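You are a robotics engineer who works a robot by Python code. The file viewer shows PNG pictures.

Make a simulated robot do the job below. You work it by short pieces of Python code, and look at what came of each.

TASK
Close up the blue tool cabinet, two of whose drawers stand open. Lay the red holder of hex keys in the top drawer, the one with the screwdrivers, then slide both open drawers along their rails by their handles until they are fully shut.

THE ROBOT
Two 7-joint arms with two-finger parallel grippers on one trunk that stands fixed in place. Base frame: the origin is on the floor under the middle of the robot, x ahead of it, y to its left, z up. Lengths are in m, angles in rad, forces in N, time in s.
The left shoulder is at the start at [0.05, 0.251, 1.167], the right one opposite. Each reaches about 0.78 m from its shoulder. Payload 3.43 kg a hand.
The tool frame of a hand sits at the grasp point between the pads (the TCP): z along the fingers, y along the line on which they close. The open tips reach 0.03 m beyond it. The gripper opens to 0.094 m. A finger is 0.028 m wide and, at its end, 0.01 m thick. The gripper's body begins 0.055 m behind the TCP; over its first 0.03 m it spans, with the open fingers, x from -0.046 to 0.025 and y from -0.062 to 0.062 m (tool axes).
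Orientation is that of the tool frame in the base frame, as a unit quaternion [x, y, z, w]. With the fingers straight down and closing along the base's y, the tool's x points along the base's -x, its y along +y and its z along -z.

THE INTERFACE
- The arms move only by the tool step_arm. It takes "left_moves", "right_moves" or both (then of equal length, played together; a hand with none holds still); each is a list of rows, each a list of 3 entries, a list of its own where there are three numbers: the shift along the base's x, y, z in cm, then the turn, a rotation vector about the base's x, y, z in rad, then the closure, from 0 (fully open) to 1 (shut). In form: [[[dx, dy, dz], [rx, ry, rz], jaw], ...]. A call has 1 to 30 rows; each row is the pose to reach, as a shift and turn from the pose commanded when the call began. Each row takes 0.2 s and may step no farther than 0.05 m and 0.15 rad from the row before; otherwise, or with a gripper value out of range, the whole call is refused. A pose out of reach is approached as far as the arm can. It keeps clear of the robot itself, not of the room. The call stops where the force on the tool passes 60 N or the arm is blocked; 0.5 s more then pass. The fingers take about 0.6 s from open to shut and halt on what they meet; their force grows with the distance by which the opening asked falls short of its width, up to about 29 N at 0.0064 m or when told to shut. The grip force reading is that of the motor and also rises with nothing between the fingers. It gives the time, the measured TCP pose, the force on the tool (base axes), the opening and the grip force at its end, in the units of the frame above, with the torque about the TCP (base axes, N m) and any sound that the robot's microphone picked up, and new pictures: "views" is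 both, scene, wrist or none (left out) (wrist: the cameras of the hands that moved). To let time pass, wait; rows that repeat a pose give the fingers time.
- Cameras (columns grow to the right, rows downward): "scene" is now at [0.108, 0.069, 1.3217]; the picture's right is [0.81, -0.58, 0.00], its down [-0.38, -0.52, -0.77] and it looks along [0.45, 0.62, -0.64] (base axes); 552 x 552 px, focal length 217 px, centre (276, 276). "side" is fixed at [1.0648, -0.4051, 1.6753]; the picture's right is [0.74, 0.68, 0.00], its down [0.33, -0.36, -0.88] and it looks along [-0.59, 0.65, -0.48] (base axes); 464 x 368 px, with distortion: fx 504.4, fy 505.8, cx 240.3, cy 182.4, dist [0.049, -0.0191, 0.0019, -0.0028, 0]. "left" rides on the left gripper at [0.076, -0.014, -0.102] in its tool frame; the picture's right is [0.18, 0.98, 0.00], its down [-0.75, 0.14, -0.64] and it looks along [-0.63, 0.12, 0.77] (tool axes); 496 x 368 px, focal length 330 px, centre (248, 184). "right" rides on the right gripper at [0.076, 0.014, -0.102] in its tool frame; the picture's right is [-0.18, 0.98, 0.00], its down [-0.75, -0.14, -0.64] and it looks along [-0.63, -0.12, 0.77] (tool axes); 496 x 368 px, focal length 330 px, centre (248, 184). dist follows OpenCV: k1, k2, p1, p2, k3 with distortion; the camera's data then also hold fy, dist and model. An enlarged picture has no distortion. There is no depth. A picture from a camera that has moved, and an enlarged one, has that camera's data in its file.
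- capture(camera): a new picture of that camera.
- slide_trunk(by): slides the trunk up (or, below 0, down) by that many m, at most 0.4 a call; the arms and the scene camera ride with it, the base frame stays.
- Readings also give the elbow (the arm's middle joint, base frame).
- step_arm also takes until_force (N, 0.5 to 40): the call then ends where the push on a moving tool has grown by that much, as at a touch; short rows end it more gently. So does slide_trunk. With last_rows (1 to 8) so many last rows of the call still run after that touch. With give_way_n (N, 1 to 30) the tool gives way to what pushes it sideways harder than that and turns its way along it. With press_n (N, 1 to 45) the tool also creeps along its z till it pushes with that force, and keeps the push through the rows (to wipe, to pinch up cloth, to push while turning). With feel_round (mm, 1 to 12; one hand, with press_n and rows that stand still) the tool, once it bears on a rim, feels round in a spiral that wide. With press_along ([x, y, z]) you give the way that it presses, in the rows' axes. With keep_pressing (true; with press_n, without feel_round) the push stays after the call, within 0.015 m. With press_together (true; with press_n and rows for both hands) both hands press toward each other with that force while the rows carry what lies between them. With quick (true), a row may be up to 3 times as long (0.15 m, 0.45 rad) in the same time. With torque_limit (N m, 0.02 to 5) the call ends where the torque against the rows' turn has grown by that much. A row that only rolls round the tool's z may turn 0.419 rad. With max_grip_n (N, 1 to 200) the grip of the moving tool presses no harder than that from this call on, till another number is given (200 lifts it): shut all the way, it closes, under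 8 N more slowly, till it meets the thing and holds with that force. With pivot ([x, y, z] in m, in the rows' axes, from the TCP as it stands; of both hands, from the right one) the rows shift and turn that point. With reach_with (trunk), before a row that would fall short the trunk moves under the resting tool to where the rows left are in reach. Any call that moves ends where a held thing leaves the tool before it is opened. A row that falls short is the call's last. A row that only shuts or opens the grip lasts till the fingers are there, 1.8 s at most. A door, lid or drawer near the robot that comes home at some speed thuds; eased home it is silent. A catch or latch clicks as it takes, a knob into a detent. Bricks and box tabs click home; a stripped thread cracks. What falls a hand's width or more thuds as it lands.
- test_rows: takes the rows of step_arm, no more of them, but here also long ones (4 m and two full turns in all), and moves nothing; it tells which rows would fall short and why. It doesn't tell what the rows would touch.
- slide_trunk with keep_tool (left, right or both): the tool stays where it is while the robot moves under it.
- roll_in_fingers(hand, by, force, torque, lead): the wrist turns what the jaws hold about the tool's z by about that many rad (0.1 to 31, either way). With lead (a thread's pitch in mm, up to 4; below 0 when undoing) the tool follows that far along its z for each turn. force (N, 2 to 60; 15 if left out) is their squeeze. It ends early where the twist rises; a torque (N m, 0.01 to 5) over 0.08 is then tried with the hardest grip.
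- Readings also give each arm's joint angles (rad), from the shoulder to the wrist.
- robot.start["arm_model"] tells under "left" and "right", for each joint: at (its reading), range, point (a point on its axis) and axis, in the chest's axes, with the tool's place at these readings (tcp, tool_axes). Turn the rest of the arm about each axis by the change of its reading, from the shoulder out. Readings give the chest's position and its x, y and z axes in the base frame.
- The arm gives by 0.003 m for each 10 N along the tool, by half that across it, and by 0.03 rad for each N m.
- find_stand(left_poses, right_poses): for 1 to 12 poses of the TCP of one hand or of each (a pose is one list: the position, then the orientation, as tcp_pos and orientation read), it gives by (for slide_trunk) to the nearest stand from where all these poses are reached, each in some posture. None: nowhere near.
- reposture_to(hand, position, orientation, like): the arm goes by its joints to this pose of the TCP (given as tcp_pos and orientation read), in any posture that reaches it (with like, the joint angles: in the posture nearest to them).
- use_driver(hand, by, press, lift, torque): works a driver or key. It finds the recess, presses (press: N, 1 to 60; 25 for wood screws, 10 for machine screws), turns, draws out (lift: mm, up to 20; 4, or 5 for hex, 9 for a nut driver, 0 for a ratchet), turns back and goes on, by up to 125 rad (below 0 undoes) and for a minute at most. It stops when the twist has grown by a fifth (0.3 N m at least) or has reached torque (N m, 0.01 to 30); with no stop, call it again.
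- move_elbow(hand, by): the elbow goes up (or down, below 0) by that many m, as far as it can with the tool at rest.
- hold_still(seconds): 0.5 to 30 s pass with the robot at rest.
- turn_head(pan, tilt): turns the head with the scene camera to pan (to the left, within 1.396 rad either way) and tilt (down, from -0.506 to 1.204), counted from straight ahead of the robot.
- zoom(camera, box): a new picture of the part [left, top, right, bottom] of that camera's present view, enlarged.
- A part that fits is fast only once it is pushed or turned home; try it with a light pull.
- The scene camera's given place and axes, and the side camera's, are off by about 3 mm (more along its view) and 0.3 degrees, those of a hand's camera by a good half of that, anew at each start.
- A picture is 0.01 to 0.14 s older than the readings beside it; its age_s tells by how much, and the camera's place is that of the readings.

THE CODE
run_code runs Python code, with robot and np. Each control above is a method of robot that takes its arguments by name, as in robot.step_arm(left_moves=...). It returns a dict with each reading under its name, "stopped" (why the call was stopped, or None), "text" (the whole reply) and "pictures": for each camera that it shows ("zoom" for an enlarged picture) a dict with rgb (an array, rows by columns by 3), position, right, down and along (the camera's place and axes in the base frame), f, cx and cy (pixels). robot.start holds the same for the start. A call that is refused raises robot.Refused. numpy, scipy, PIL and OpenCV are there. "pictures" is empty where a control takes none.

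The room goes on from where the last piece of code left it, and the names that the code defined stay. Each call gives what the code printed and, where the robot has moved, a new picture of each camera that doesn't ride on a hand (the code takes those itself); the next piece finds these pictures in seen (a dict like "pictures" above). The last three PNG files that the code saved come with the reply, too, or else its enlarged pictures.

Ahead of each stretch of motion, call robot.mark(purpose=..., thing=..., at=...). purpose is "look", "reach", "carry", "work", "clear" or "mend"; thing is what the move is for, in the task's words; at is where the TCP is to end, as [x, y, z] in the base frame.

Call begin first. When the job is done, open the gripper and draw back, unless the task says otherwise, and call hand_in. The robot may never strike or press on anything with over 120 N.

Request:
begin()

```text
The code runs in /workdir/runs/start0.
clock: 0.0
left_tcp_pos: [0.1867, 0.2856, 1.2536]
left_orientation: [0.0, 1.0, 0.001, 0.0]
left_force: [0.1, 0.4, 0.4]
left_ft_torque: [0.04, 0.01, -0.01]
left_grip_width: 0.0938
left_grip_force: 0.1
left_joint angles: [0.3, 2.162, 0.665, 2.162, -0.482, 1.876, -2.239]
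left_elbow: [0.0143, 0.4909, 1.3398]
right_tcp_pos: [0.3406, 0.0299, 1.2058]
right_orientation: [0.0, 1.0, 0.0, 0.001]
right_force: [0.3, -0.3, 0.5]
right_ft_torque: [-0.02, 0.01, -0.02]
right_grip_width: 0.0939
right_grip_force: 0.1
right_joint angles: [2.047, 0.037, -1.339, 1.452, 2.033, -1.848, 1.536]
right_elbow: [0.312, -0.2438, 1.3067]
trunk travel left (down, up): [-0.383, 0.049]
chest position: [0.0001, 0.0006, 1.1672]
chest axes: [[1.0, 0.0004, 0.0], [-0.0004, 1.0, 0.0], [0.0, 0.0, 1.0]]
head pan, tilt: [0.948, 0.698]
at 0 s; pictures: scene, side
```

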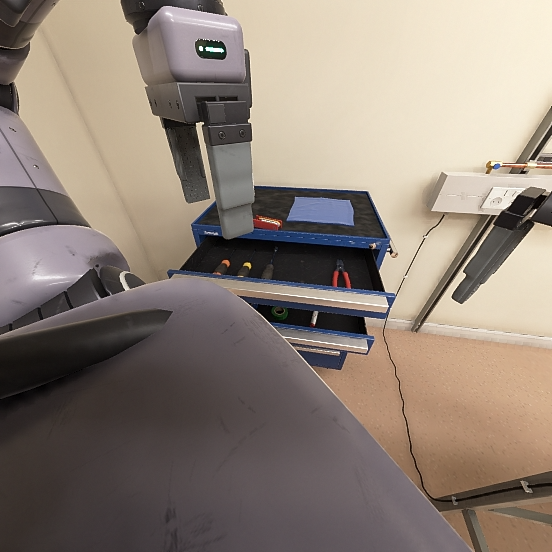

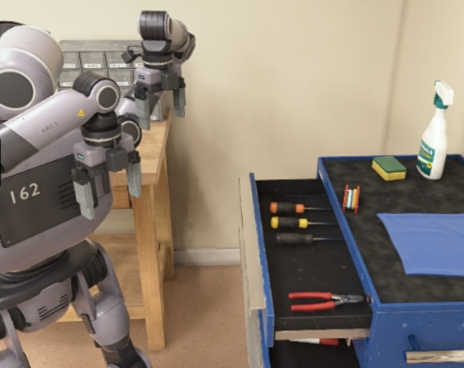

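```python
from PIL import Image
import cv2
print(robot.start.keys())
print(robot.start['arm_model'])
for k,v in robot.start['pictures'].items():
    print(k,{a:b for a,b in v.items() if a!='rgb'})
z1=robot.zoom(camera='scene',box=[160,160,410,410])
z2=robot.zoom(camera='side',box=[230,130,464,368])
z3=robot.zoom(camera='side',box=[315,160,391,236])
for i,z in enumerate([z1,z2,z3]):
    p=z['pictures']['zoom']; print({a:b for a,b in p.items() if a!='rgb'},p['rgb'].shape)
    Image.fromarray(p['rgb']).save(f'z{i}.png')
```

```text
dict_keys(['stopped', 'text', 'clock', 'left_tcp_pos', 'left_orientation', 'left_force', 'left_ft_torque', 'left_grip_width', 'left_grip_force', 'left_joint angles', 'left_elbow', 'right_tcp_pos', 'right_orientation', 'right_force', 'right_ft_torque', 'right_grip_width', 'right_grip_force', 'right_joint angles', 'right_elbow', 'trunk travel left (down, up)', 'chest position', 'chest axes', 'head pan, tilt', 'pictures', 'arm_model'])
{'left': {'at': [0.2995, 2.16316, 0.66427, 2.16211, -0.48206, 1.87675, -2.23891], 'range': [[-1.15192, 2.96706], [-0.40143, 2.56563], [-2.56563, 2.56563], [0.03491, 2.51327], [-2.86234, 2.86234], [-2.00713, 2.00713], [-3.00197, 3.00197]], 'point': [[0.05, 0.1867, 0.0], [0.05, 0.2511, 0.0], [0.0353, 0.3252, 0.0476], [0.013, 0.4912, 0.1732], [0.0714, 0.4321, 0.2178], [0.1872, 0.2856, 0.2768], [0.1872, 0.2856, 0.2218]], 'axis': [[0.0, -1.0, 0.0], [0.9555, 0.0, 0.2951], [0.1648, -0.8296, -0.5334], [0.7819, 0.4396, -0.4421], [-0.5911, 0.7483, -0.3013], [0.7847, 0.6198, -0.0001], [0.0, 0.0002, 1.0]], 'slides': [False, False, False, False, False, False, False], 'tcp': [0.1872, 0.2856, 0.0868], 'tool_axes': [[-1.0, -0.0004, 0.0], [-0.0004, 1.0, -0.0002], [0.0, -0.0002, -1.0]]}, 'right': {'at': [2.04779, 0.03752, -1.33867, 1.45142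, 2.03313, -1.84848, 1.53624], 'range': [[-1.15192, 2.96706], [-0.40143, 2.56563], [-2.56563, 2.56563], [0.03491, 2.51327], [-2.86234, 2.86234], [-2.00713, 2.00713], [-3.00197, 3.00197]], 'point': [[0.05, -0.1867, 0.0], [0.05, -0.2511, 0.0], [0.1293, -0.2545, 0.041], [0.3127, -0.2429, 0.141], [0.3336, -0.1573, 0.1748], [0.3401, 0.0309, 0.2285], [0.3401, 0.0309, 0.1735]], 'axis': [[0.0, -1.0, 0.0], [0.4592, 0.0, -0.8884], [0.8877, -0.0375, 0.4588], [-0.4545, -0.2299, 0.8606], [0.0331, 0.9611, 0.2742], [0.9994, -0.0345, 0.0003], [0.0003, 0.0001, -1.0]], 'slides': [False, False, False, False, False, False, False], 'tcp': [0.3401, 0.0309, 0.0385], 'tool_axes': [[-1.0, 0.0, -0.0003], [0.0, 1.0, 0.0001], [0.0003, 0.0001, -1.0]]}}
scene {'position': array([0.108 , 0.069 , 1.3217]), 'right': array([ 0.8119, -0.5837,  0.    ]), 'down': array([-0.3755, -0.5223, -0.7657]), 'along': array([ 0.4469,  0.6217, -0.6432]), 'f': 216.6, 'cx': 276.0, 'cy': 276.0, 'age_s': 0.03}
right {'position': array([0.2636, 0.0445, 1.3086]), 'right': array([0.1835, 0.983 , 0.0012]), 'down': array([ 0.753 , -0.1413,  0.6427]), 'along': array([ 0.632 , -0.1171, -0.766 ]), 'f': 329.7, 'cx': 248.0, 'cy': 184.0, 'age_s': 0.045}
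left {'position': array([0.1097, 0.2713, 1.3579]), 'right': array([-0.1864,  0.9825, -0.001 ]), 'down': array([0.7518, 0.1433, 0.6436]), 'along': array([ 0.6325,  0.1192, -0.7653]), 'f': 329.7, 'cx': 248.0, 'cy': 184.0, 'age_s': 0.028}
side {'position': array([ 1.0648, -0.4051,  1.6753]), 'right': array([0.7376, 0.6752, 0.    ]), 'down': array([ 0.3269, -0.3571, -0.875 ]), 'along': array([-0.5908,  0.6454, -0.4841]), 'f': 504.4, 'cx': 240.3, 'cy': 182.4, 'fy': 505.8, 'dist': array([ 0.049 , -0.0191,  0.0019, -0.0028,  0.    ]), 'model': 'radial', 'age_s': 0.089}
{'position': array([0.108 , 0.069 , 1.3217]), 'right': array([ 0.8119, -0.5837,  0.    ]), 'down': array([-0.3755, -0.5223, -0.7657]), 'along': array([ 0.4469,  0.6217, -0.6432]), 'f': 478.2, 'cx': 256.1, 'cy': 256.1, 'age_s': 0.03} (552, 552, 3)
{'position': array([ 1.0648, -0.4051,  1.6753]), 'right': array([0.7376, 0.6752, 0.    ]), 'down': array([ 0.3269, -0.3571, -0.875 ]), 'along': array([-0.5908,  0.6454, -0.4841]), 'f': 799.6, 'cx': 88.2, 'cy': 82.7, 'age_s': 0.089} (374, 464, 3)
{'position': array([ 1.0648, -0.4051,  1.6753]), 'right': array([0.7376, 0.6752, 0.    ]), 'down': array([ 0.3269, -0.3571, -0.875 ]), 'along': array([-0.5908,  0.6454, -0.4841]), 'f': 2490.1, 'cx': -323.7, 'cy': 110.4, 'age_s': 0.089} (374, 464, 3)
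at 0 s; pictures: z0.png, z1.png, z2.png
```

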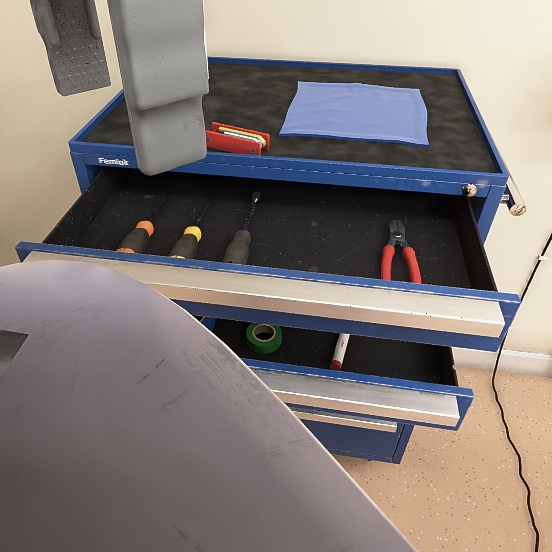

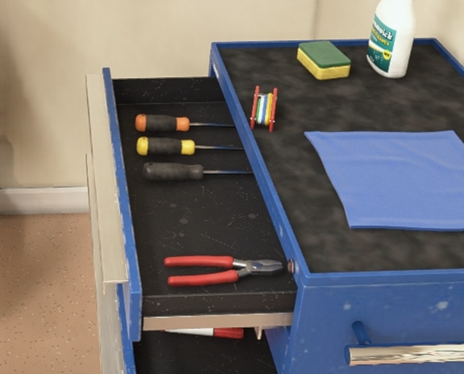

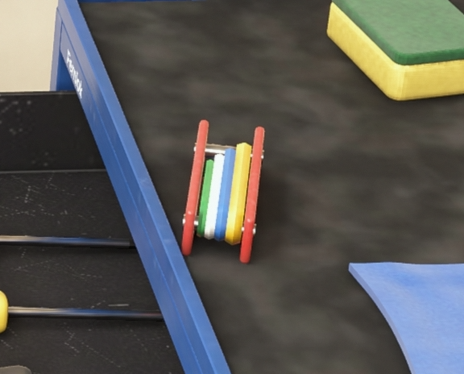

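```python
def save(p,n,s=1):
    im=Image.fromarray(p['rgb'])
    if s!=1: im=im.resize((int(im.width*s),int(im.height*s)),Image.BICUBIC)
    im.save(n)
Z=[z['pictures']['zoom'] for z in (z1,z2,z3)]
L0=robot.capture(camera='left')['pictures']['left']
R0=robot.capture(camera='right')['pictures']['right']
zs=robot.zoom(camera='scene',box=[230,190,310,270])['pictures']['zoom']
save(L0,'l.png',2);save(R0,'r.png',2);save(zs,'zs.png',1.5)
```

```text
at 0 s; pictures: l.png, r.png, zs.png
```

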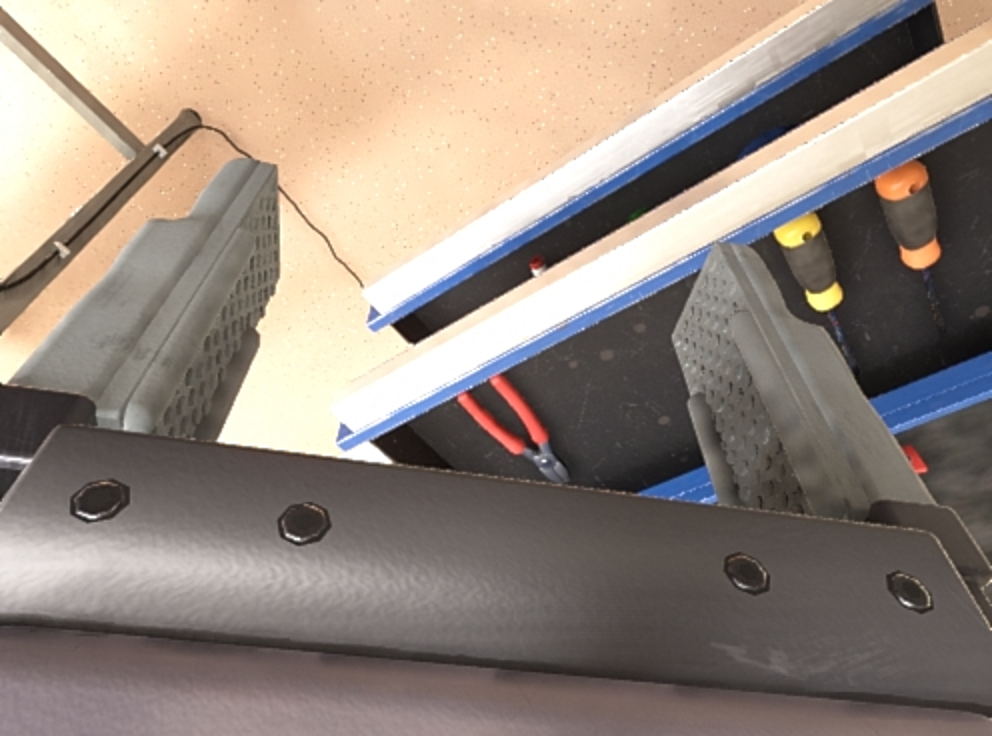

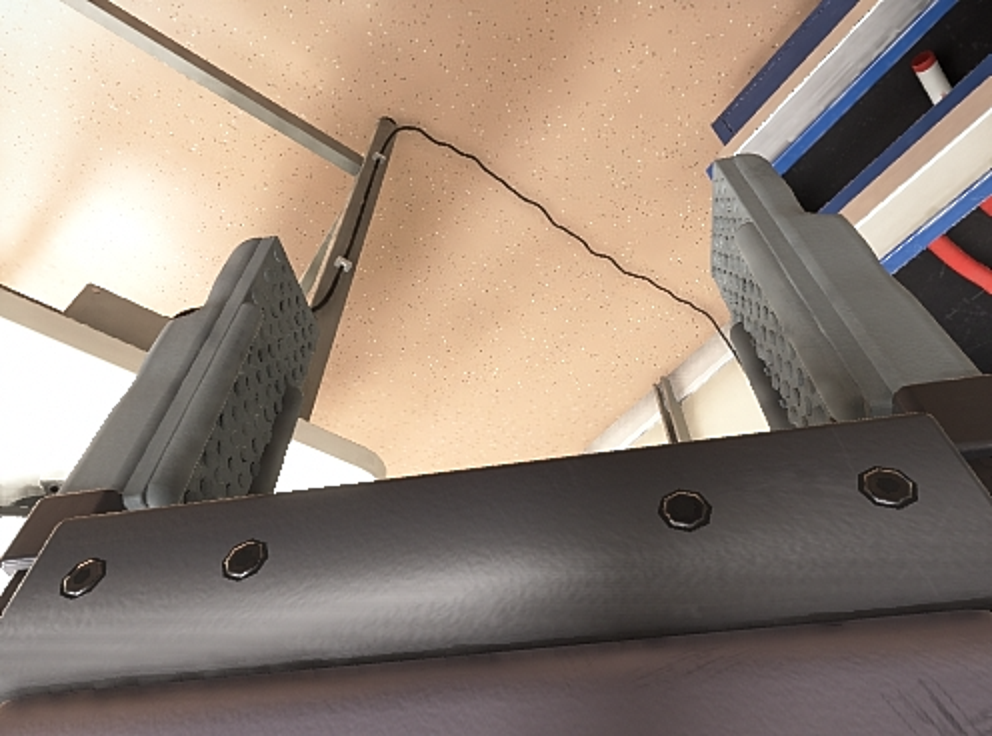

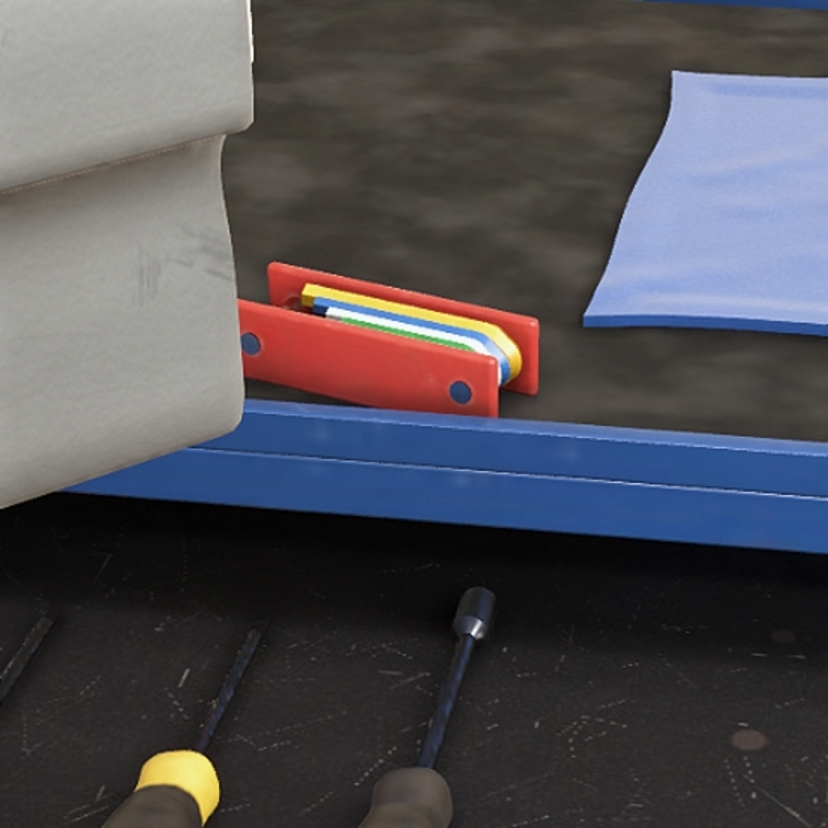

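```python
def ray(p,u,v,s=1):
    # pixel coords with (0,0) at image's top-left corner
    u/=s; v/=s
    d=p['right']*(u-p['cx'])/p['f']+p['down']*(v-p['cy'])/p.get('fy',p['f'])+p['along']
    return np.array(p['position']),d/np.linalg.norm(d)
def tri(*rs):
    A=np.zeros((3,3));b=np.zeros(3)
    for o,d in rs:
        M=np.eye(3)-np.outer(d,d);A+=M;b+=M@o
    x=np.linalg.solve(A,b)
    return x.round(4),[round(float(np.linalg.norm(np.cross(x-o,d))),4) for o,d in rs]
def onz(r,z):
    o,d=r; return (o+d*(z-o[2])/d[2]).round(4)
def proj(p,x,s=1):
    d=np.array(x)-p['position']; z=d@p['along']
    return np.array([p['cx']+p['f']*(d@p['right'])/z,p['cy']+p.get('fy',p['f'])*(d@p['down'])/z])*s
print('back far top',tri(ray(zs,270,264,1.5),ray(Z[2],260,128)))
print('back near bottom',tri(ray(zs,537,394,1.5),ray(Z[2],246,262)))
print('cab FL',tri(ray(Z[0],69,142),ray(Z[1],211,43)))
print('cab FR',tri(ray(Z[0],509,176),ray(Z[1],303,277)))
print('cloth FL',tri(ray(zs,584,318,1.5),ray(Z[2],349,264)))
print('drawer front R',tri(ray(Z[0],520,296),ray(Z[1],135,282),ray(L0,342,447,2)))
print('drawer front L',tri(ray(Z[0],18,244),ray(Z[1],106,68)))
za=robot.zoom(camera='side',box=[328,178,376,218])['pictures']['zoom']
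zb=robot.zoom(camera='side',box=[232,280,320,368])['pictures']['zoom']
zc=robot.zoom(camera='scene',box=[320,275,410,365])['pictures']['zoom']
save(za,'za.png',2);save(zb,'zb.png',2);save(zc,'zc.png',1.5)
```

```text
back far top (array([0.4829, 0.7158, 0.9864]), [0.0025, 0.0025])
back near bottom (array([0.5318, 0.6246, 0.9605]), [0.003, 0.003])
cab FL (array([0.276 , 0.8193, 0.9694]), [0.002, 0.002])
cab FR (array([0.7483, 0.3423, 0.971 ]), [0.0004, 0.0004])
cloth FL (array([0.5756, 0.6549, 0.9641]), [0.0028, 0.0028])
drawer front R (array([0.5774, 0.2133, 0.9393]), [0.0055, 0.0048, 0.0017])
drawer front L (array([0.1409, 0.6556, 0.9287]), [0.0019, 0.0019])
at 0 s; pictures: za.png, zb.png, zc.png
```

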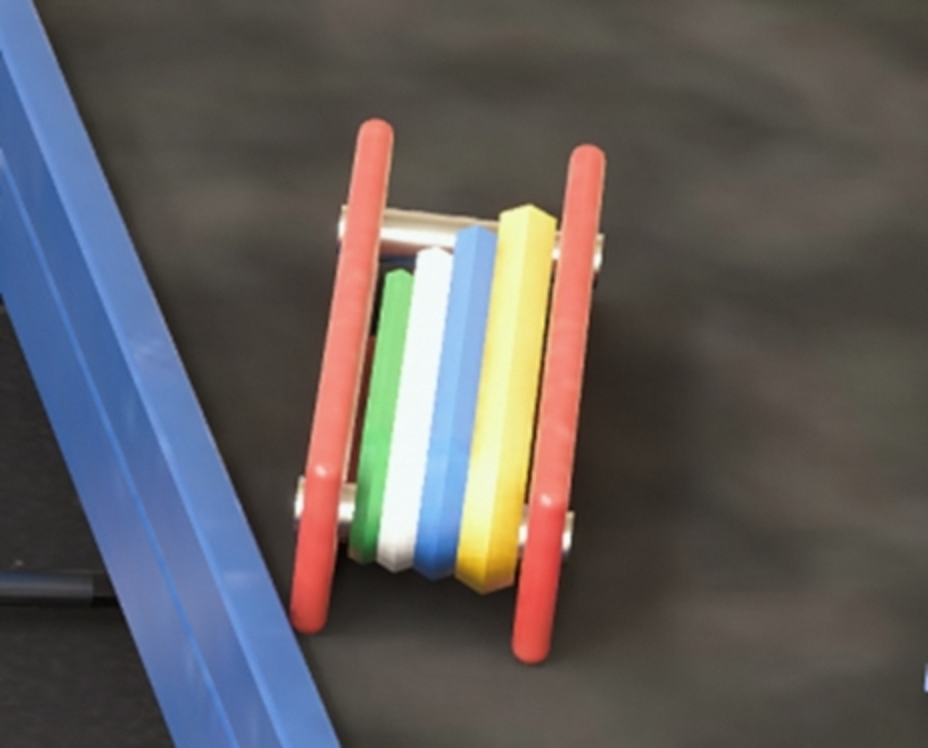

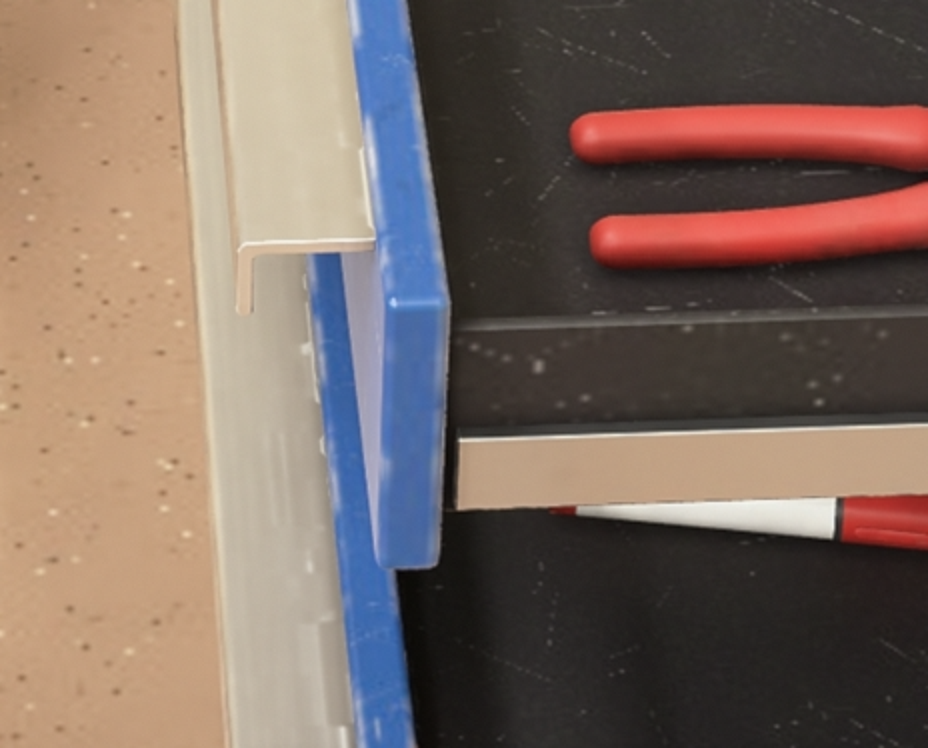

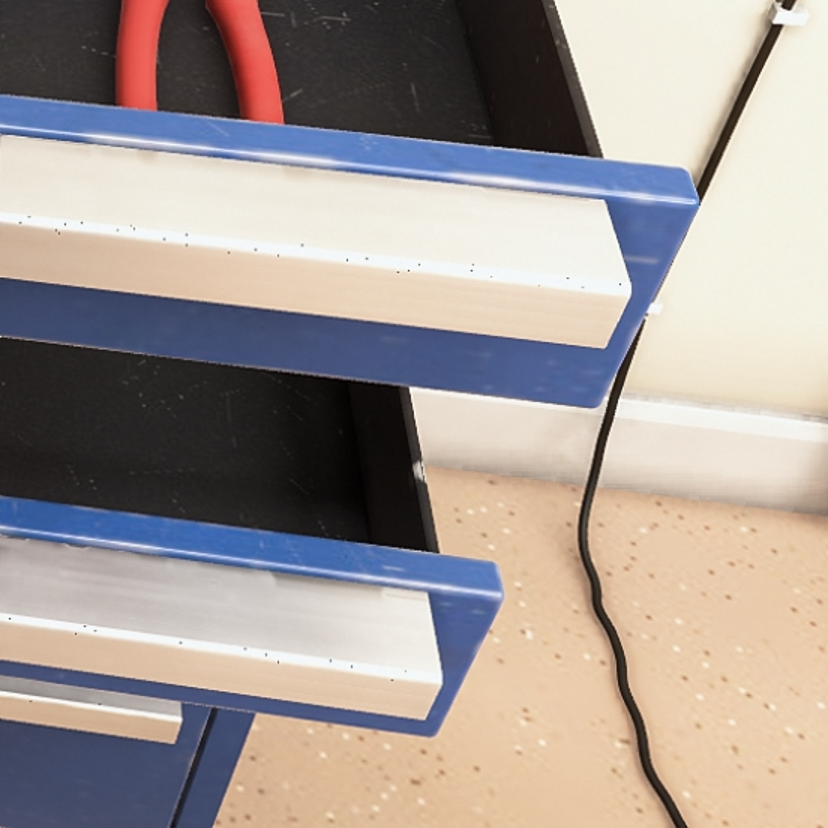

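```python
zd=robot.zoom(camera='left',box=[150,130,260,240])['pictures']['zoom']
ze=robot.zoom(camera='side',box=[230,140,340,230])['pictures']['zoom']
zf=robot.zoom(camera='side',box=[320,270,430,368])['pictures']['zoom']
save(zd,'zd.png',2);save(ze,'ze.png',2);save(zf,'zf.png',2)
```

```text
at 0 s; pictures: zd.png, ze.png, zf.png
```

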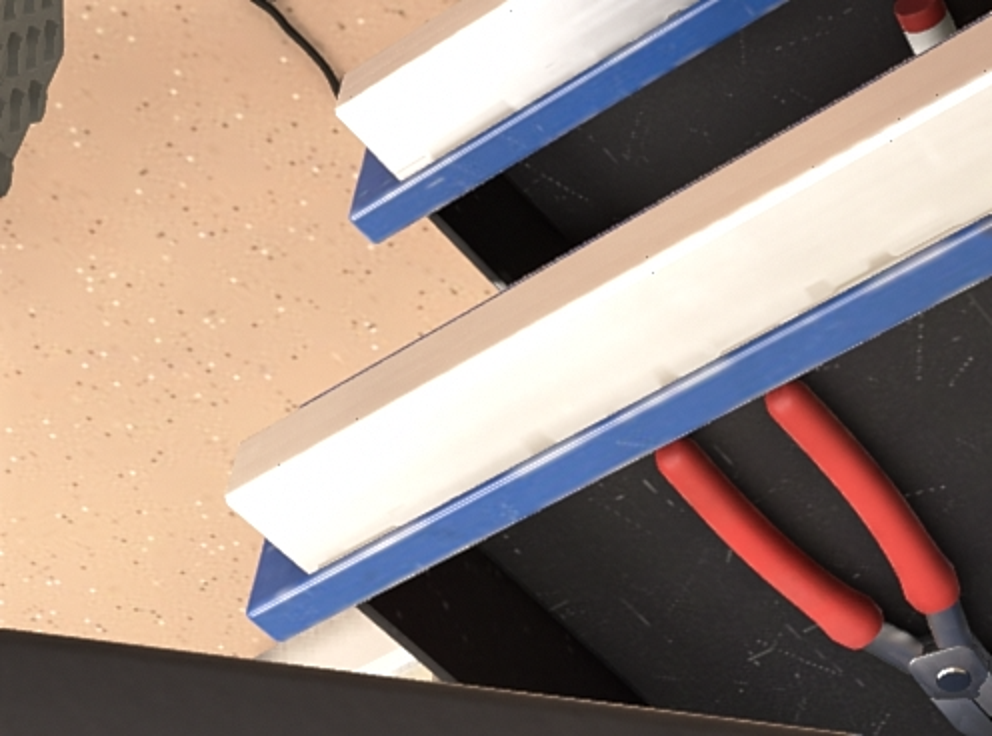

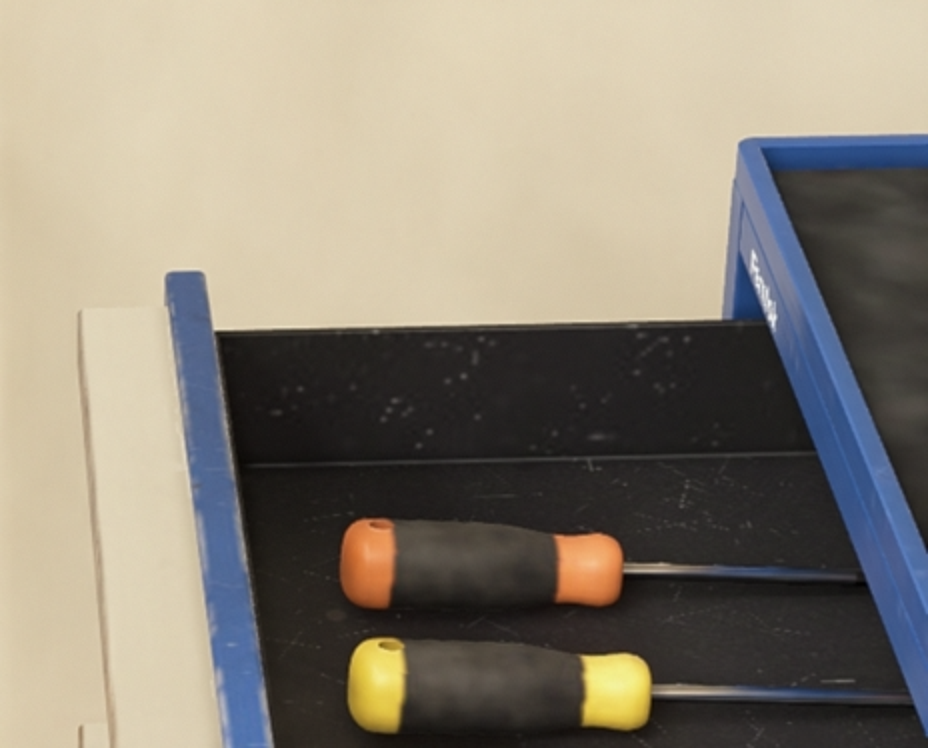

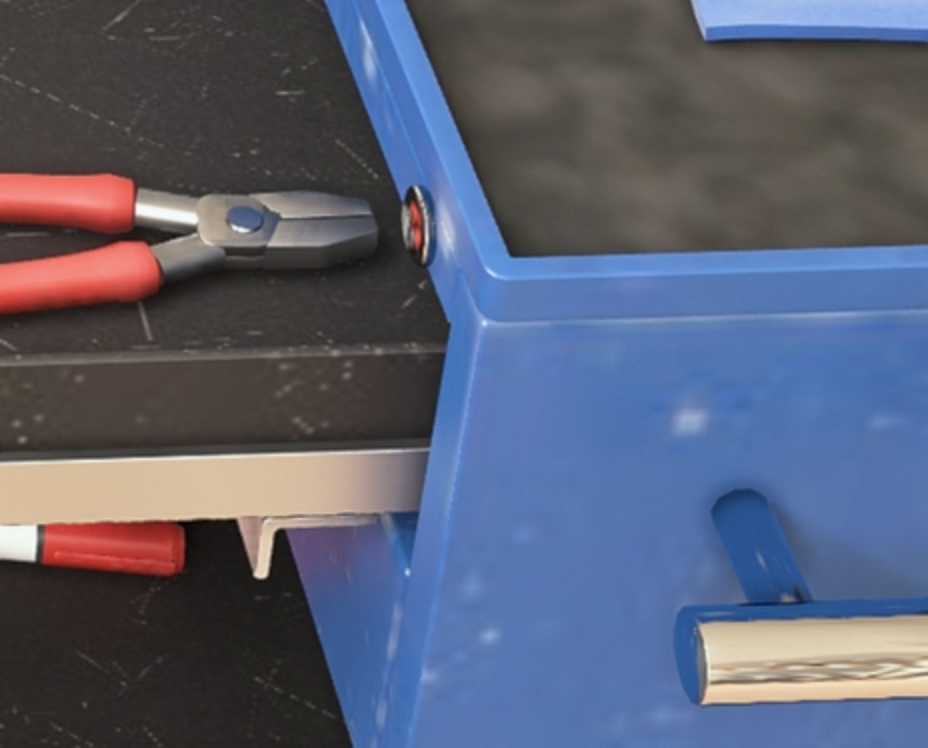

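```python
P={}
P['d1 front top R']=tri(ray(zc,697,204,1.5),ray(zb,388,303,2),ray(zd,248,614,2))
P['d1 back top R']=tri(ray(zc,686,169,1.5),ray(zb,445,301,2),ray(zd,281,641,2))
P['d1 front bot R']=tri(ray(zc,599,408,1.5),ray(zb,376,568,2))
P['h1 front top R']=tri(ray(zc,631,291,1.5),ray(zb,239,244,2),ray(zd,226,497,2))
P['h1 back top R']=tri(ray(zc,605,200,1.5),ray(zb,374,239,2),ray(zd,311,573,2))
P['h1 front bot R']=tri(ray(zc,605,348,1.5),ray(zb,237,315,2),ray(zd,240,444,2))
P['d1 front top L']=tri(ray(Z[0],16,247),ray(ze,166,273,2))
P['h1 front top L']=(onz(ray(ze,80,311,2),P['h1 front top R'][0][2]),0)
P['cab FL']=tri(ray(Z[0],69,142),ray(ze,739,141,2))
P['cab FR']=tri(ray(Z[0],509,176),ray(zf,486,277,2))
P['d3 front top R']=tri(ray(zc,502,597,1.5),ray(zd,351,219,2))
P['d3 back top R']=tri(ray(zc,496,563,1.5),ray(zd,376,243,2))
P['h3 front top R']=tri(ray(zc,442,678,1.5),ray(zd,336,108,2))
P['h3 back top R']=tri(ray(zc,428,593,1.5),ray(zd,400,180,2))
P['h3 front bot R']=tri(ray(zc,424,719,1.5),ray(zd,344,73,2))
P['plier pivot']=tri(ray(Z[0],399,238),ray(zf,245,219,2),ray(zd,953,678,2))
P['hold back far top']=tri(ray(zs,271,264,1.5),ray(za,588,150,2))
P['hold back near top']=tri(ray(zs,535,320,1.5),ray(za,548,500,2))
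P['hold back near bot']=tri(ray(zs,535,394,1.5),ray(za,531,660,2))
P['hold front near top']=tri(ray(zs,494,360,1.5),ray(za,321,470,2))
P['hold front far top']=(onz(ray(za,376,124,2),P['hold back far top'][0][2]),0)
P['pin front near']=tri(ray(zs,460,392,1.5),ray(za,297,500,2))
P['pin front far']=tri(ray(zs,250,343,1.5),ray(za,340,227,2))
for k,v in P.items(): print(k,v)
e=P['cab FL'][0]-P['cab FR'][0];print(np.degrees(np.arctan2(e[1],e[0])),np.linalg.norm(e))
e=P['d1 front top L'][0]-P['d1 front top R'][0];print(np.degrees(np.arctan2(e[1],e[0])),np.linalg.norm(e))
```

```text
d1 front top R (array([0.5792, 0.2067, 0.9308]), [0.0031, 0.0014, 0.0019])
d1 back top R (array([0.589 , 0.2162, 0.9308]), [0.003, 0.0015, 0.0017])
d1 front bot R (array([0.5786, 0.205 , 0.8432]), [0.002, 0.002])
h1 front top R (array([0.5378, 0.1994, 0.9284]), [0.0028, 0.0015, 0.0014])
h1 back top R (array([0.5616, 0.2229, 0.9291]), [0.0029, 0.0012, 0.0019])
h1 front bot R (array([0.5382, 0.1988, 0.9061]), [0.003, 0.0013, 0.0019])
d1 front top L (array([0.137 , 0.649 , 0.9303]), [0.0024, 0.0024])
h1 front top L (array([0.1286, 0.6114, 0.9284]), 0)
cab FL (array([0.2761, 0.8203, 0.9696]), [0.0026, 0.0026])
cab FR (array([0.7503, 0.3437, 0.9704]), [0.0012, 0.0012])
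d3 front top R (array([0.5919, 0.2069, 0.7283]), [0.0017, 0.0017])
d3 back top R (array([0.6011, 0.2163, 0.7287]), [0.0012, 0.0012])
h3 front top R (array([0.5455, 0.1991, 0.731 ]), [0.0004, 0.0004])
h3 back top R (array([0.5719, 0.2226, 0.7287]), [0.0013, 0.0013])
h3 front bot R (array([0.5461, 0.1984, 0.7072]), [0.0012, 0.0012])
plier pivot (array([0.638 , 0.4254, 0.8649]), [0.0074, 0.0039, 0.0037])
hold back far top (array([0.483 , 0.7154, 0.9866]), [0.0026, 0.0026])
hold back near top (array([0.5309, 0.6247, 0.987 ]), [0.0021, 0.0021])
hold back near bot (array([0.5312, 0.6248, 0.9602]), [0.0027, 0.0027])
hold front near top (array([0.5032, 0.6102, 0.9868]), [0.0024, 0.0024])
hold front far top (array([0.4535, 0.7058, 0.9866]), 0)
pin front near (array([0.4953, 0.6185, 0.9746]), [0.0027, 0.0027])
pin front far (array([0.4578, 0.6897, 0.9744]), [0.0027, 0.0027])
134.8553748645532 0.6723197453593044
134.99352224089668 0.6254361518172739
at 0 s; pictures: none, as the robot has not moved
```

```python
from scipy.spatial.transform import Rotation as Rot, Slerp
N=np.array([1,1,0])/2**.5; T=np.array([-1,1,0])/2**.5; UP=np.array([0,0,1.])
def ntz(x): x=np.array(x); return np.array([x@N,x@T,x[2]]).round(4)
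def xyz(n,t,z): return n*N+t*T+z*UP
def onp(r,ax,val):
    o,d=r; return o+d*(val-o@ax)/(d@ax)
for k,v in P.items(): print(k,ntz(v[0]))
print('--- same t plane, per camera')
for nm,cam,s,a,b in [('scene',zc,1.5,(631,291),(442,678)),('left',zd,2,(226,497),(336,108)),('side',ze,2,(80,311),(80,726))]:
    q=onz(ray(cam,*a,s),0.9284); print(nm,ntz(q),ntz(onp(ray(cam,*b,s),T,q@T)))
S0=robot.start['pictures']['side']
print('bench foot',onz(ray(S0,157,350),0),onz(ray(S0,168,277),0))
f=onz(ray(S0,157,350),0)
print('bench top corner',onp(ray(S0,156,176),np.array([0,1,0]),f[1]-0.03))
print('drawer floor',ntz(onp(ray(ze,500,459,2),T,0.335)), 'wall top',ntz(onp(ray(ze,500,326,2),T,0.335)))
AM=robot.start['arm_model']['left']
def fk(q,chest=np.array([0,0,1.1672]),pts=False):
    R=np.eye(3);p=np.zeros(3);out=[]
    for i in range(7):
        a=np.array(AM['axis'][i]);a/=np.linalg.norm(a);c=np.array(AM['point'][i])
        out.append(R@c+p+chest)
        Ri=Rot.from_rotvec(a*(q[i]-AM['at'][i])).as_matrix()
        p=p+R@(c-Ri@c);R=R@Ri
    tcp=R@np.array(AM['tcp'])+p+chest; Rt=R@np.array(AM['tool_axes']).T
    return (tcp,Rt,out) if pts else (tcp,Rt)
for e in [0.035,0.2,0.4,0.6,0.8]:
    q=list(AM['at']);q[3]=e;o=fk(q,pts=True)[2];print(e,np.linalg.norm(o[5]-o[1]))
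Rdown=Rot.from_quat([0,1,0,0])
ang=np.radians(27.8)
C=np.array([np.cos(ang),np.sin(ang),0]);Lg=np.array([-np.sin(ang),np.cos(ang),0])
def Rg(a,b): # a: lean about long axis (wrist toward robot), b: lean about closing axis (wrist toward near end)
    return Rot.from_rotvec(-Lg*np.radians(a))*Rot.from_rotvec(C*np.radians(b))*Rot.from_rotvec([0,0,ang-np.pi/2])*Rdown
hc=np.array([0.4931,0.6628,0.975])
for a,b in [(0,0),(5,0),(8,0),(10,0),(12,0),(0,20),(3,20),(5,20),(0,35),(2,35),(4,35)]:
    R=Rg(a,b);z=R.apply([0,0,1]);p=hc-0.02*z
    w=p-0.19*z
    r=robot.find_stand(left_poses=[list(p)+list(R.as_quat())])
    print(a,b,z.round(2),np.linalg.norm(w-[0.05,0.2517,1.167]).round(3),r['text'][:200])
```

```text
d1 front top R [ 0.5557 -0.2634  0.9308]
d1 back top R [ 0.5694 -0.2636  0.9308]
d1 front bot R [ 0.5541 -0.2642  0.8432]
h1 front top R [ 0.5213 -0.2393  0.9284]
h1 back top R [ 0.5547 -0.2395  0.9291]
h1 front bot R [ 0.5211 -0.24    0.9061]
d1 front top L [0.5558 0.362  0.9303]
h1 front top L [0.5233 0.3414 0.9284]
cab FL [0.7753 0.3848 0.9696]
cab FR [ 0.7736 -0.2875  0.9704]
d3 front top R [ 0.5648 -0.2722  0.7283]
d3 back top R [ 0.578  -0.2721  0.7287]
h3 front top R [ 0.5265 -0.2449  0.731 ]
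h3 back top R [ 0.5618 -0.247   0.7287]
h3 front bot R [ 0.5264 -0.2459  0.7072]
plier pivot [ 0.7519 -0.1503  0.8649]
hold back far top [0.8474 0.1643 0.9866]
hold back near top [0.8171 0.0663 0.987 ]
hold back near bot [0.8174 0.0662 0.9602]
hold front near top [0.7873 0.0757 0.9868]
hold front far top [0.8197 0.1784 0.9866]
pin front near [0.7876 0.0871 0.9746]
pin front far [0.8114 0.164  0.9744]
--- same t plane, per camera
scene [ 0.5175 -0.2391  0.9284] [ 0.516  -0.2391  0.7459]
left [ 0.5228 -0.24    0.9284] [ 0.523  -0.24    0.7404]
side [0.5233 0.3414 0.9284] [0.523  0.3414 0.742 ]
bench foot [-0.2431  0.4943  0.    ] [-0.5785  0.8411  0.    ]
bench top corner [-0.09782182  0.4643      0.9095734 ]
drawer floor [0.6831 0.335  0.8639] wall top [0.6804 0.335  0.9217]
0.035 0.5863077770693773
0.2 0.5867590781539539
0.4 0.58195819882513
0.6 0.5713442170727933
0.8 0.5550232775839621
0 0 [ 0.  0. -1.] 0.605 by: None
5 0 [ 0.08  0.04 -1.  ] 0.587 by: None
8 0 [ 0.12  0.06 -0.99] 0.576 by: None
10 0 [ 0.15  0.08 -0.98] 0.569 by: None
12 0 [ 0.18  0.1  -0.98] 0.563 by: None
0 20 [-0.16  0.3  -0.94] 0.59 by: None
3 20 [-0.12  0.33 -0.94] 0.58 by: None
5 20 [-0.09  0.34 -0.94] 0.573 by: None
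0 35 [-0.27  0.51 -0.82] 0.585 by: None
2 35 [-0.24  0.52 -0.82] 0.579 by: None
4 35 [-0.22  0.53 -0.82] 0.573 by: None
at 0 s; pictures: scene, side
```

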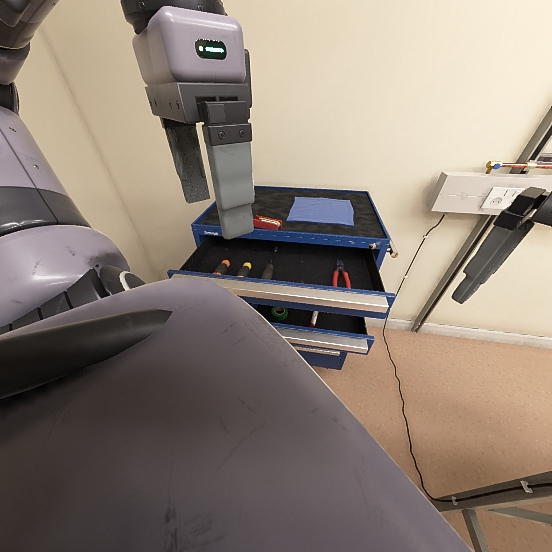

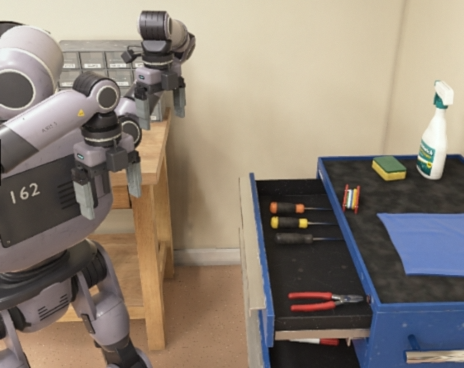

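```python
p0=np.array(robot.start['left_tcp_pos']);Rs=Rot.from_quat(robot.start['left_orientation'])
FL=Rot.from_rotvec([0,0,np.pi])
def row(p,R,j,pb,Rb): return [list(map(float,(np.array(p)-pb)*100)),list(map(float,(R*Rb.inv()).as_rotvec())),float(j)]
for flip in (0,1):
  for a,b in [(0,0),(8,0),(12,0),(16,0),(20,0),(5,20),(10,20),(4,35),(8,35)]:
    R=Rg(a,b)*(FL if flip else Rot.identity());z=R.apply([0,0,1]);p=hc-0.02*z
    r=robot.test_rows(left_moves=[row(p,R,0.3,p0,Rs)])
    print(flip,a,b,np.linalg.norm(p-0.19*z-[0.05,0.2517,1.167]).round(3),r['text'][:600])
print(r.keys())
```

```text
0 0 0 0.605 left hand would fall short: row 1 (row 1: joint 6, 7 at its end (1 is at the shoulder); short by 0.343 m and 0.681 rad; no clear posture reaches the last pose from here; it does with the tool turned by [0.506, -0.157, 0.0] rad about the base axes; with reach_with the robot looks for a place from which the rows are in reach)
0 8 0 0.576 left hand would fall short: row 1 (row 1: joint 6, 7 at its end (1 is at the shoulder); short by 0.338 m and 0.663 rad; another posture of the arm reaches the last pose; with reach_with the robot looks for a place from which the rows are in reach)
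0 12 0 0.563 left hand would fall short: row 1 (row 1: joint 6, 7 at its end (1 is at the shoulder); short by 0.335 m and 0.663 rad; another posture of the arm reaches the last pose; with reach_with the robot looks for a place from which the rows are in reach)
0 16 0 0.549 left hand would fall short: row 1 (row 1: joint 6, 7 at its end (1 is at the shoulder); short by 0.333 m and 0.681 rad; another posture of the arm reaches the last pose; with reach_with the robot looks for a place from which the rows are in reach)
0 20 0 0.535 left hand would fall short: row 1 (row 1: joint 6, 7 at its end (1 is at the shoulder); short by 0.331 m and 0.681 rad; another posture of the arm reaches the last pose; with reach_with the robot looks for a place from which the rows are in reach)
0 5 20 0.573 left hand would fall short: row 1 (row 1: joint 6, 7 at its end (1 is at the shoulder); short by 0.334 m and 0.681 rad; another posture of the arm reaches the last pose; with reach_with the robot looks for a place from which the rows are in reach)
0 10 20 0.556 left hand would fall short: row 1 (row 1: joint 6, 7 at its end (1 is at the shoulder); short by 0.33 m and 0.681 rad; another posture of the arm reaches the last pose; with reach_with the robot looks for a place from which the rows are in reach)
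0 4 35 0.573 left hand would fall short: row 1 (row 1: joint 6, 7 at its end (1 is at the shoulder); short by 0.332 m and 0.733 rad; another posture of the arm reaches the last pose; with reach_with the robot looks for a place from which the rows are in reach)
0 8 35 0.561 left hand would fall short: row 1 (row 1: joint 6, 7 at its end (1 is at the shoulder); short by 0.327 m and 0.716 rad; another posture of the arm reaches the last pose; with reach_with the robot looks for a place from which the rows are in reach)
1 0 0 0.605 left hand would fall short: row 1 (row 1: joint 1 at its end (1 is at the shoulder); short by 0.03 m and 0.105 rad; no clear posture reaches the last pose from here; it does with the tool turned by [0.244, -0.471, 0.0] rad about the base axes; with reach_with the robot looks for a place from which the rows are in reach)
1 8 0 0.576 every row is in reach
1 12 0 0.563 every row is in reach
1 16 0 0.549 every row is in reach
1 20 0 0.535 every row is in reach
1 5 20 0.573 left hand would fall short: row 1 (row 1: joint 1 at its end (1 is at the shoulder); short by 0.005 m and 0.017 rad; another posture of the arm reaches the last pose; with reach_with the robot looks for a place from which the rows are in reach)
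1 10 20 0.556 every row is in reach
1 4 35 0.573 left hand would fall short: row 1 (row 1: joint 1, 2 at its end (1 is at the shoulder); short by 0.013 m and 0.052 rad; another posture of the arm reaches the last pose; with reach_with the robot looks for a place from which the rows are in reach)
1 8 35 0.561 left hand would fall short: row 1 (row 1: joint 1 at its end (1 is at the shoulder); short by 0.005 m and 0.017 rad; another posture of the arm reaches the last pose; with reach_with the robot looks for a place from which the rows are in reach)
dict_keys(['stopped', 'text', 'left hand would fall short', 'pictures'])
at 0 s; pictures: scene, side
```

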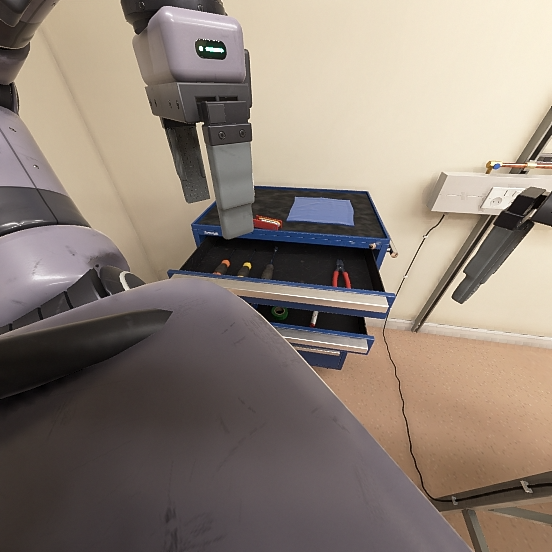

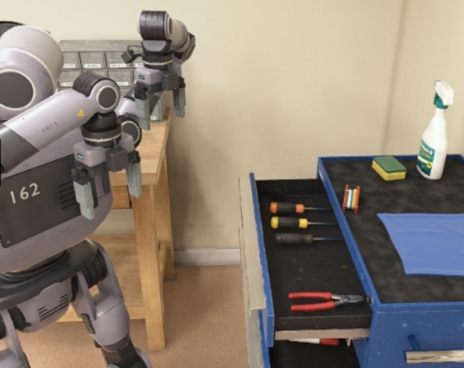

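```python
for b in (0,5,10,15):
  for a in (5,6,7,8):
    R=Rg(a,b)*FL;z=R.apply([0,0,1]);p=hc-0.022*z
    pre=p+0.06*UP-0.015*C
    r=robot.test_rows(left_moves=[row(pre,R,0.3,p0,Rs),row(p,R,0.3,p0,Rs)])
    print(a,b,np.linalg.norm(p-0.19*z-[0.05,0.2517,1.167]).round(3),r['text'][:160])
def Rn(pitch): # pitch 0: down, 90: along N ; tool x = -T
    return Rot.from_rotvec(-T*np.radians(pitch))*Rot.from_matrix(np.array([-T,-N,-UP]).T)
print(Rn(90).as_matrix().round(2))
R=Rg(8,0)*FL;z=R.apply([0,0,1]);p=hc-0.022*z;pre=p+0.06*UP-0.015*C
for tt in (0.05,0.15):
 for pit in (90,75,60,45):
  W=[(pre,R),(p,R),(pre,R),(xyz(0.67,0,1.03),Rn(0)),(xyz(0.67,0,0.9),Rn(0)),(xyz(0.66,0,1.0),Rn(10)),(xyz(0.5,tt,1.0),Rn(pit*.7)),(xyz(0.47,tt,0.917),Rn(pit)),(xyz(0.73,tt,0.917),Rn(pit)),(xyz(0.46,tt,0.9),Rn(pit)),(xyz(0.46,tt,0.731),Rn(pit)),(xyz(0.73,tt,0.731),Rn(pit))]
  r=robot.test_rows(left_moves=[row(a,b,0.3,p0,Rs) for a,b in W]);print(tt,pit,r['text'])
```

```text
5 0 0.587 left hand would fall short: row 2 (row 2: joint 1 at its end (1 is at the shoulder); short by 0.028 m and 0.0 rad; another posture of the arm reaches the last p
6 0 0.583 left hand would fall short: row 2 (row 2: joint 1 at its end (1 is at the shoulder); short by 0.018 m and 0.0 rad; another posture of the arm reaches the last p
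7 0 0.58 left hand would fall short: row 2 (row 2: joint 1 at its end (1 is at the shoulder); short by 0.009 m and 0.0 rad; another posture of the arm reaches the last p
8 0 0.576 every row is in reach
5 5 0.582 left hand would fall short: row 2 (row 2: joint 1 at its end (1 is at the shoulder); short by 0.018 m and 0.0 rad; another posture of the arm reaches the last p
6 5 0.579 left hand would fall short: row 2 (row 2: joint 1 at its end (1 is at the shoulder); short by 0.009 m and 0.0 rad; another posture of the arm reaches the last p
7 5 0.575 every row is in reach
8 5 0.572 every row is in reach
5 10 0.578 left hand would fall short: row 2 (row 2: joint 1 at its end (1 is at the shoulder); short by 0.011 m and 0.0 rad; another posture of the arm reaches the last p
6 10 0.575 left hand would fall short: row 2 (row 2: joint 1 at its end (1 is at the shoulder); short by 0.007 m and 0.0 rad; another posture of the arm reaches the last p
7 10 0.571 every row is in reach
8 10 0.568 every row is in reach
5 15 0.575 left hand would fall short: row 2 (row 2: joint 1 at its end (1 is at the shoulder); short by 0.008 m and 0.0 rad; another posture of the arm reaches the last p
6 15 0.572 every row is in reach
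7 15 0.568 every row is in reach
8 15 0.565 every row is in reach
[[ 0.71  0.    0.71]
 [-0.71  0.    0.71]
 [ 0.   -1.    0.  ]]
0.05 90 left hand would fall short: row 7, 8, 9, 10, 11, 12 (row 7: joint 4 at its end (1 is at the shoulder); short by 0.047 m and 0.314 rad; another posture of the arm reaches the last pose; with reach_with the robot looks for a place from which the rows are in reach)
0.05 75 left hand would fall short: row 7, 8, 9, 10, 11, 12 (row 7: joint 4 at its end (1 is at the shoulder); short by 0.038 m and 0.192 rad; another posture of the arm reaches the last pose; with reach_with the robot looks for a place from which the rows are in reach)
0.05 60 left hand would fall short: row 7, 8, 9, 10, 11, 12 (row 7: joint 4 at its end (1 is at the shoulder); short by 0.025 m and 0.087 rad; another posture of the arm reaches the last pose; with reach_with the robot looks for a place from which the rows are in reach)
0.05 45 left hand would fall short: row 7, 8, 9, 10, 11, 12 (row 7: joint 4 at its end (1 is at the shoulder); short by 0.008 m and 0.017 rad; another posture of the arm reaches the last pose; with reach_with the robot looks for a place from which the rows are in reach)
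0.15 90 left hand would fall short: row 7, 8, 9, 10, 11, 12 (row 7: joint 4 at its end (1 is at the shoulder); short by 0.08 m and 0.401 rad; another posture of the arm reaches the last pose; with reach_with the robot looks for a place from which the rows are in reach)
0.15 75 left hand would fall short: row 7, 8, 9, 10, 11, 12 (row 7: joint 4 at its end (1 is at the shoulder); short by 0.068 m and 0.297 rad; another posture of the arm reaches the last pose; with reach_with the robot looks for a place from which the rows are in reach)
0.15 60 left hand would fall short: row 7, 8, 9, 10, 11, 12 (row 7: joint 4 at its end (1 is at the shoulder); short by 0.051 m and 0.157 rad; another posture of the arm reaches the last pose; with reach_with the robot looks for a place from which the rows are in reach)
0.15 45 left hand would fall short: row 7, 8, 9, 10, 11, 12 (row 7: joint 4 at its end (1 is at the shoulder); short by 0.031 m and 0.052 rad; another posture of the arm reaches the last pose; with reach_with the robot looks for a place from which the rows are in reach)
at 0 s; pictures: scene, side
```

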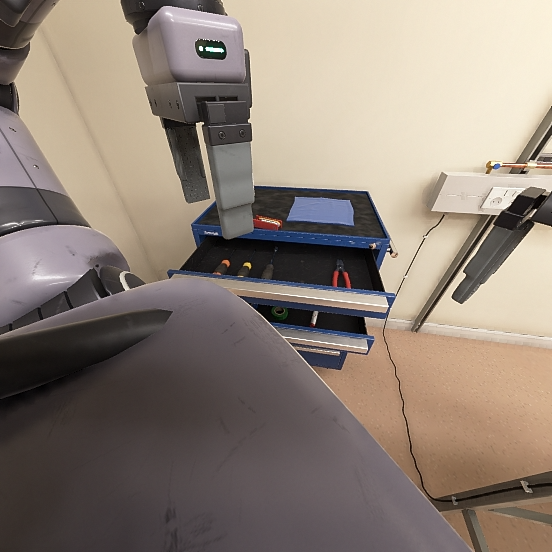

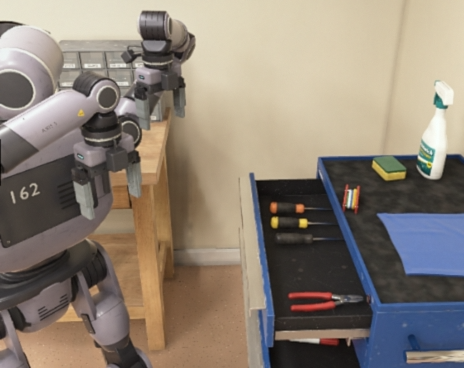

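```python
import re
for tt in (-0.1,-0.03,0.05):
 for pit in (90,75,60,45):
  W=[(pre,R),(p,R),(pre,R),(xyz(0.67,-0.02,1.03),Rn(0)),(xyz(0.67,-0.02,0.9),Rn(0)),(xyz(0.65,-0.02,0.99),Rn(5)),(xyz(0.49,tt,0.985),Rn(20)),(xyz(0.465,tt,0.93),Rn(pit*.55)),(xyz(0.47,tt,0.917),Rn(pit)),(xyz(0.73,tt,0.917),Rn(pit)),(xyz(0.6,tt,0.88),Rn(pit)),(xyz(0.47,tt,0.82),Rn(pit)),(xyz(0.465,tt,0.731),Rn(pit)),(xyz(0.73,tt,0.731),Rn(pit))]
  r=robot.test_rows(left_moves=[row(a,b,0.3,p0,Rs) for a,b in W]);print(tt,pit,r['text'])
```

```text
-0.1 90 left hand would fall short: row 8, 9, 10, 11, 12, 13, 14 (row 8: joint 1, 2 at its end (1 is at the shoulder); short by 0.015 m and 0.105 rad; the last pose is in reach with the trunk moved by -0.1 m; with reach_with the robot looks for a place from which the rows are in reach)
-0.1 75 left hand would fall short: row 8, 9, 10, 11, 12, 13, 14 (row 8: joint 1, 2 at its end (1 is at the shoulder); short by 0.005 m and 0.017 rad; another posture of the arm reaches the last pose; with reach_with the robot looks for a place from which the rows are in reach)
-0.1 60 left hand would fall short: row 9, 10, 11, 12, 13, 14 (row 9: joint 1, 2 at its end (1 is at the shoulder); short by 0.011 m and 0.471 rad; another posture of the arm reaches the last pose; with reach_with the robot looks for a place from which the rows are in reach)
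-0.1 45 left hand would fall short: row 9, 10, 11, 12, 13, 14 (row 9: joint 1, 2 at its end (1 is at the shoulder); short by 0.006 m and 0.122 rad; another posture of the arm reaches the last pose; with reach_with the robot looks for a place from which the rows are in reach)
-0.03 90 left hand would fall short: row 9, 10, 11, 12, 13, 14 (row 9: joint 1, 2 at its end (1 is at the shoulder); short by 0.014 m and 0.855 rad; another posture of the arm reaches the last pose; with reach_with the robot looks for a place from which the rows are in reach)
-0.03 75 left hand would fall short: row 9, 10, 11, 12, 13, 14 (row 9: joint 1, 2 at its end (1 is at the shoulder); short by 0.011 m and 0.506 rad; another posture of the arm reaches the last pose; with reach_with the robot looks for a place from which the rows are in reach)
-0.03 60 left hand would fall short: row 9, 10, 11, 12, 13, 14 (row 9: joint 1, 2 at its end (1 is at the shoulder); short by 0.006 m and 0.209 rad; another posture of the arm reaches the last pose; with reach_with the robot looks for a place from which the rows are in reach)
-0.03 45 left hand would fall short: row 12, 13, 14 (row 12: joint 1, 2 at its end (1 is at the shoulder); short by 0.092 m and 0.0 rad; another posture of the arm reaches the last pose; with reach_with the robot looks for a place from which the rows are in reach)
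0.05 90 left hand would fall short: row 8, 9, 10, 11, 12, 13, 14 (row 8: joint 4 at its end (1 is at the shoulder); short by 0.053 m and 0.559 rad; another posture of the arm reaches the last pose; with reach_with the robot looks for a place from which the rows are in reach)
0.05 75 left hand would fall short: row 8, 9, 10, 11, 12, 13, 14 (row 8: joint 4 at its end (1 is at the shoulder); short by 0.05 m and 0.384 rad; another posture of the arm reaches the last pose; with reach_with the robot looks for a place from which the rows are in reach)
0.05 60 left hand would fall short: row 8, 9, 10, 12, 13, 14 (row 8: joint 4 at its end (1 is at the shoulder); short by 0.046 m and 0.192 rad; another posture of the arm reaches the last pose; with reach_with the robot looks for a place from which the rows are in reach)
0.05 45 left hand would fall short: row 8, 9, 10, 12, 13, 14 (row 8: joint 4 at its end (1 is at the shoulder); short by 0.034 m and 0.052 rad; another posture of the arm reaches the last pose; with reach_with the robot looks for a place from which the rows are in reach)
at 0 s; pictures: scene, side
```

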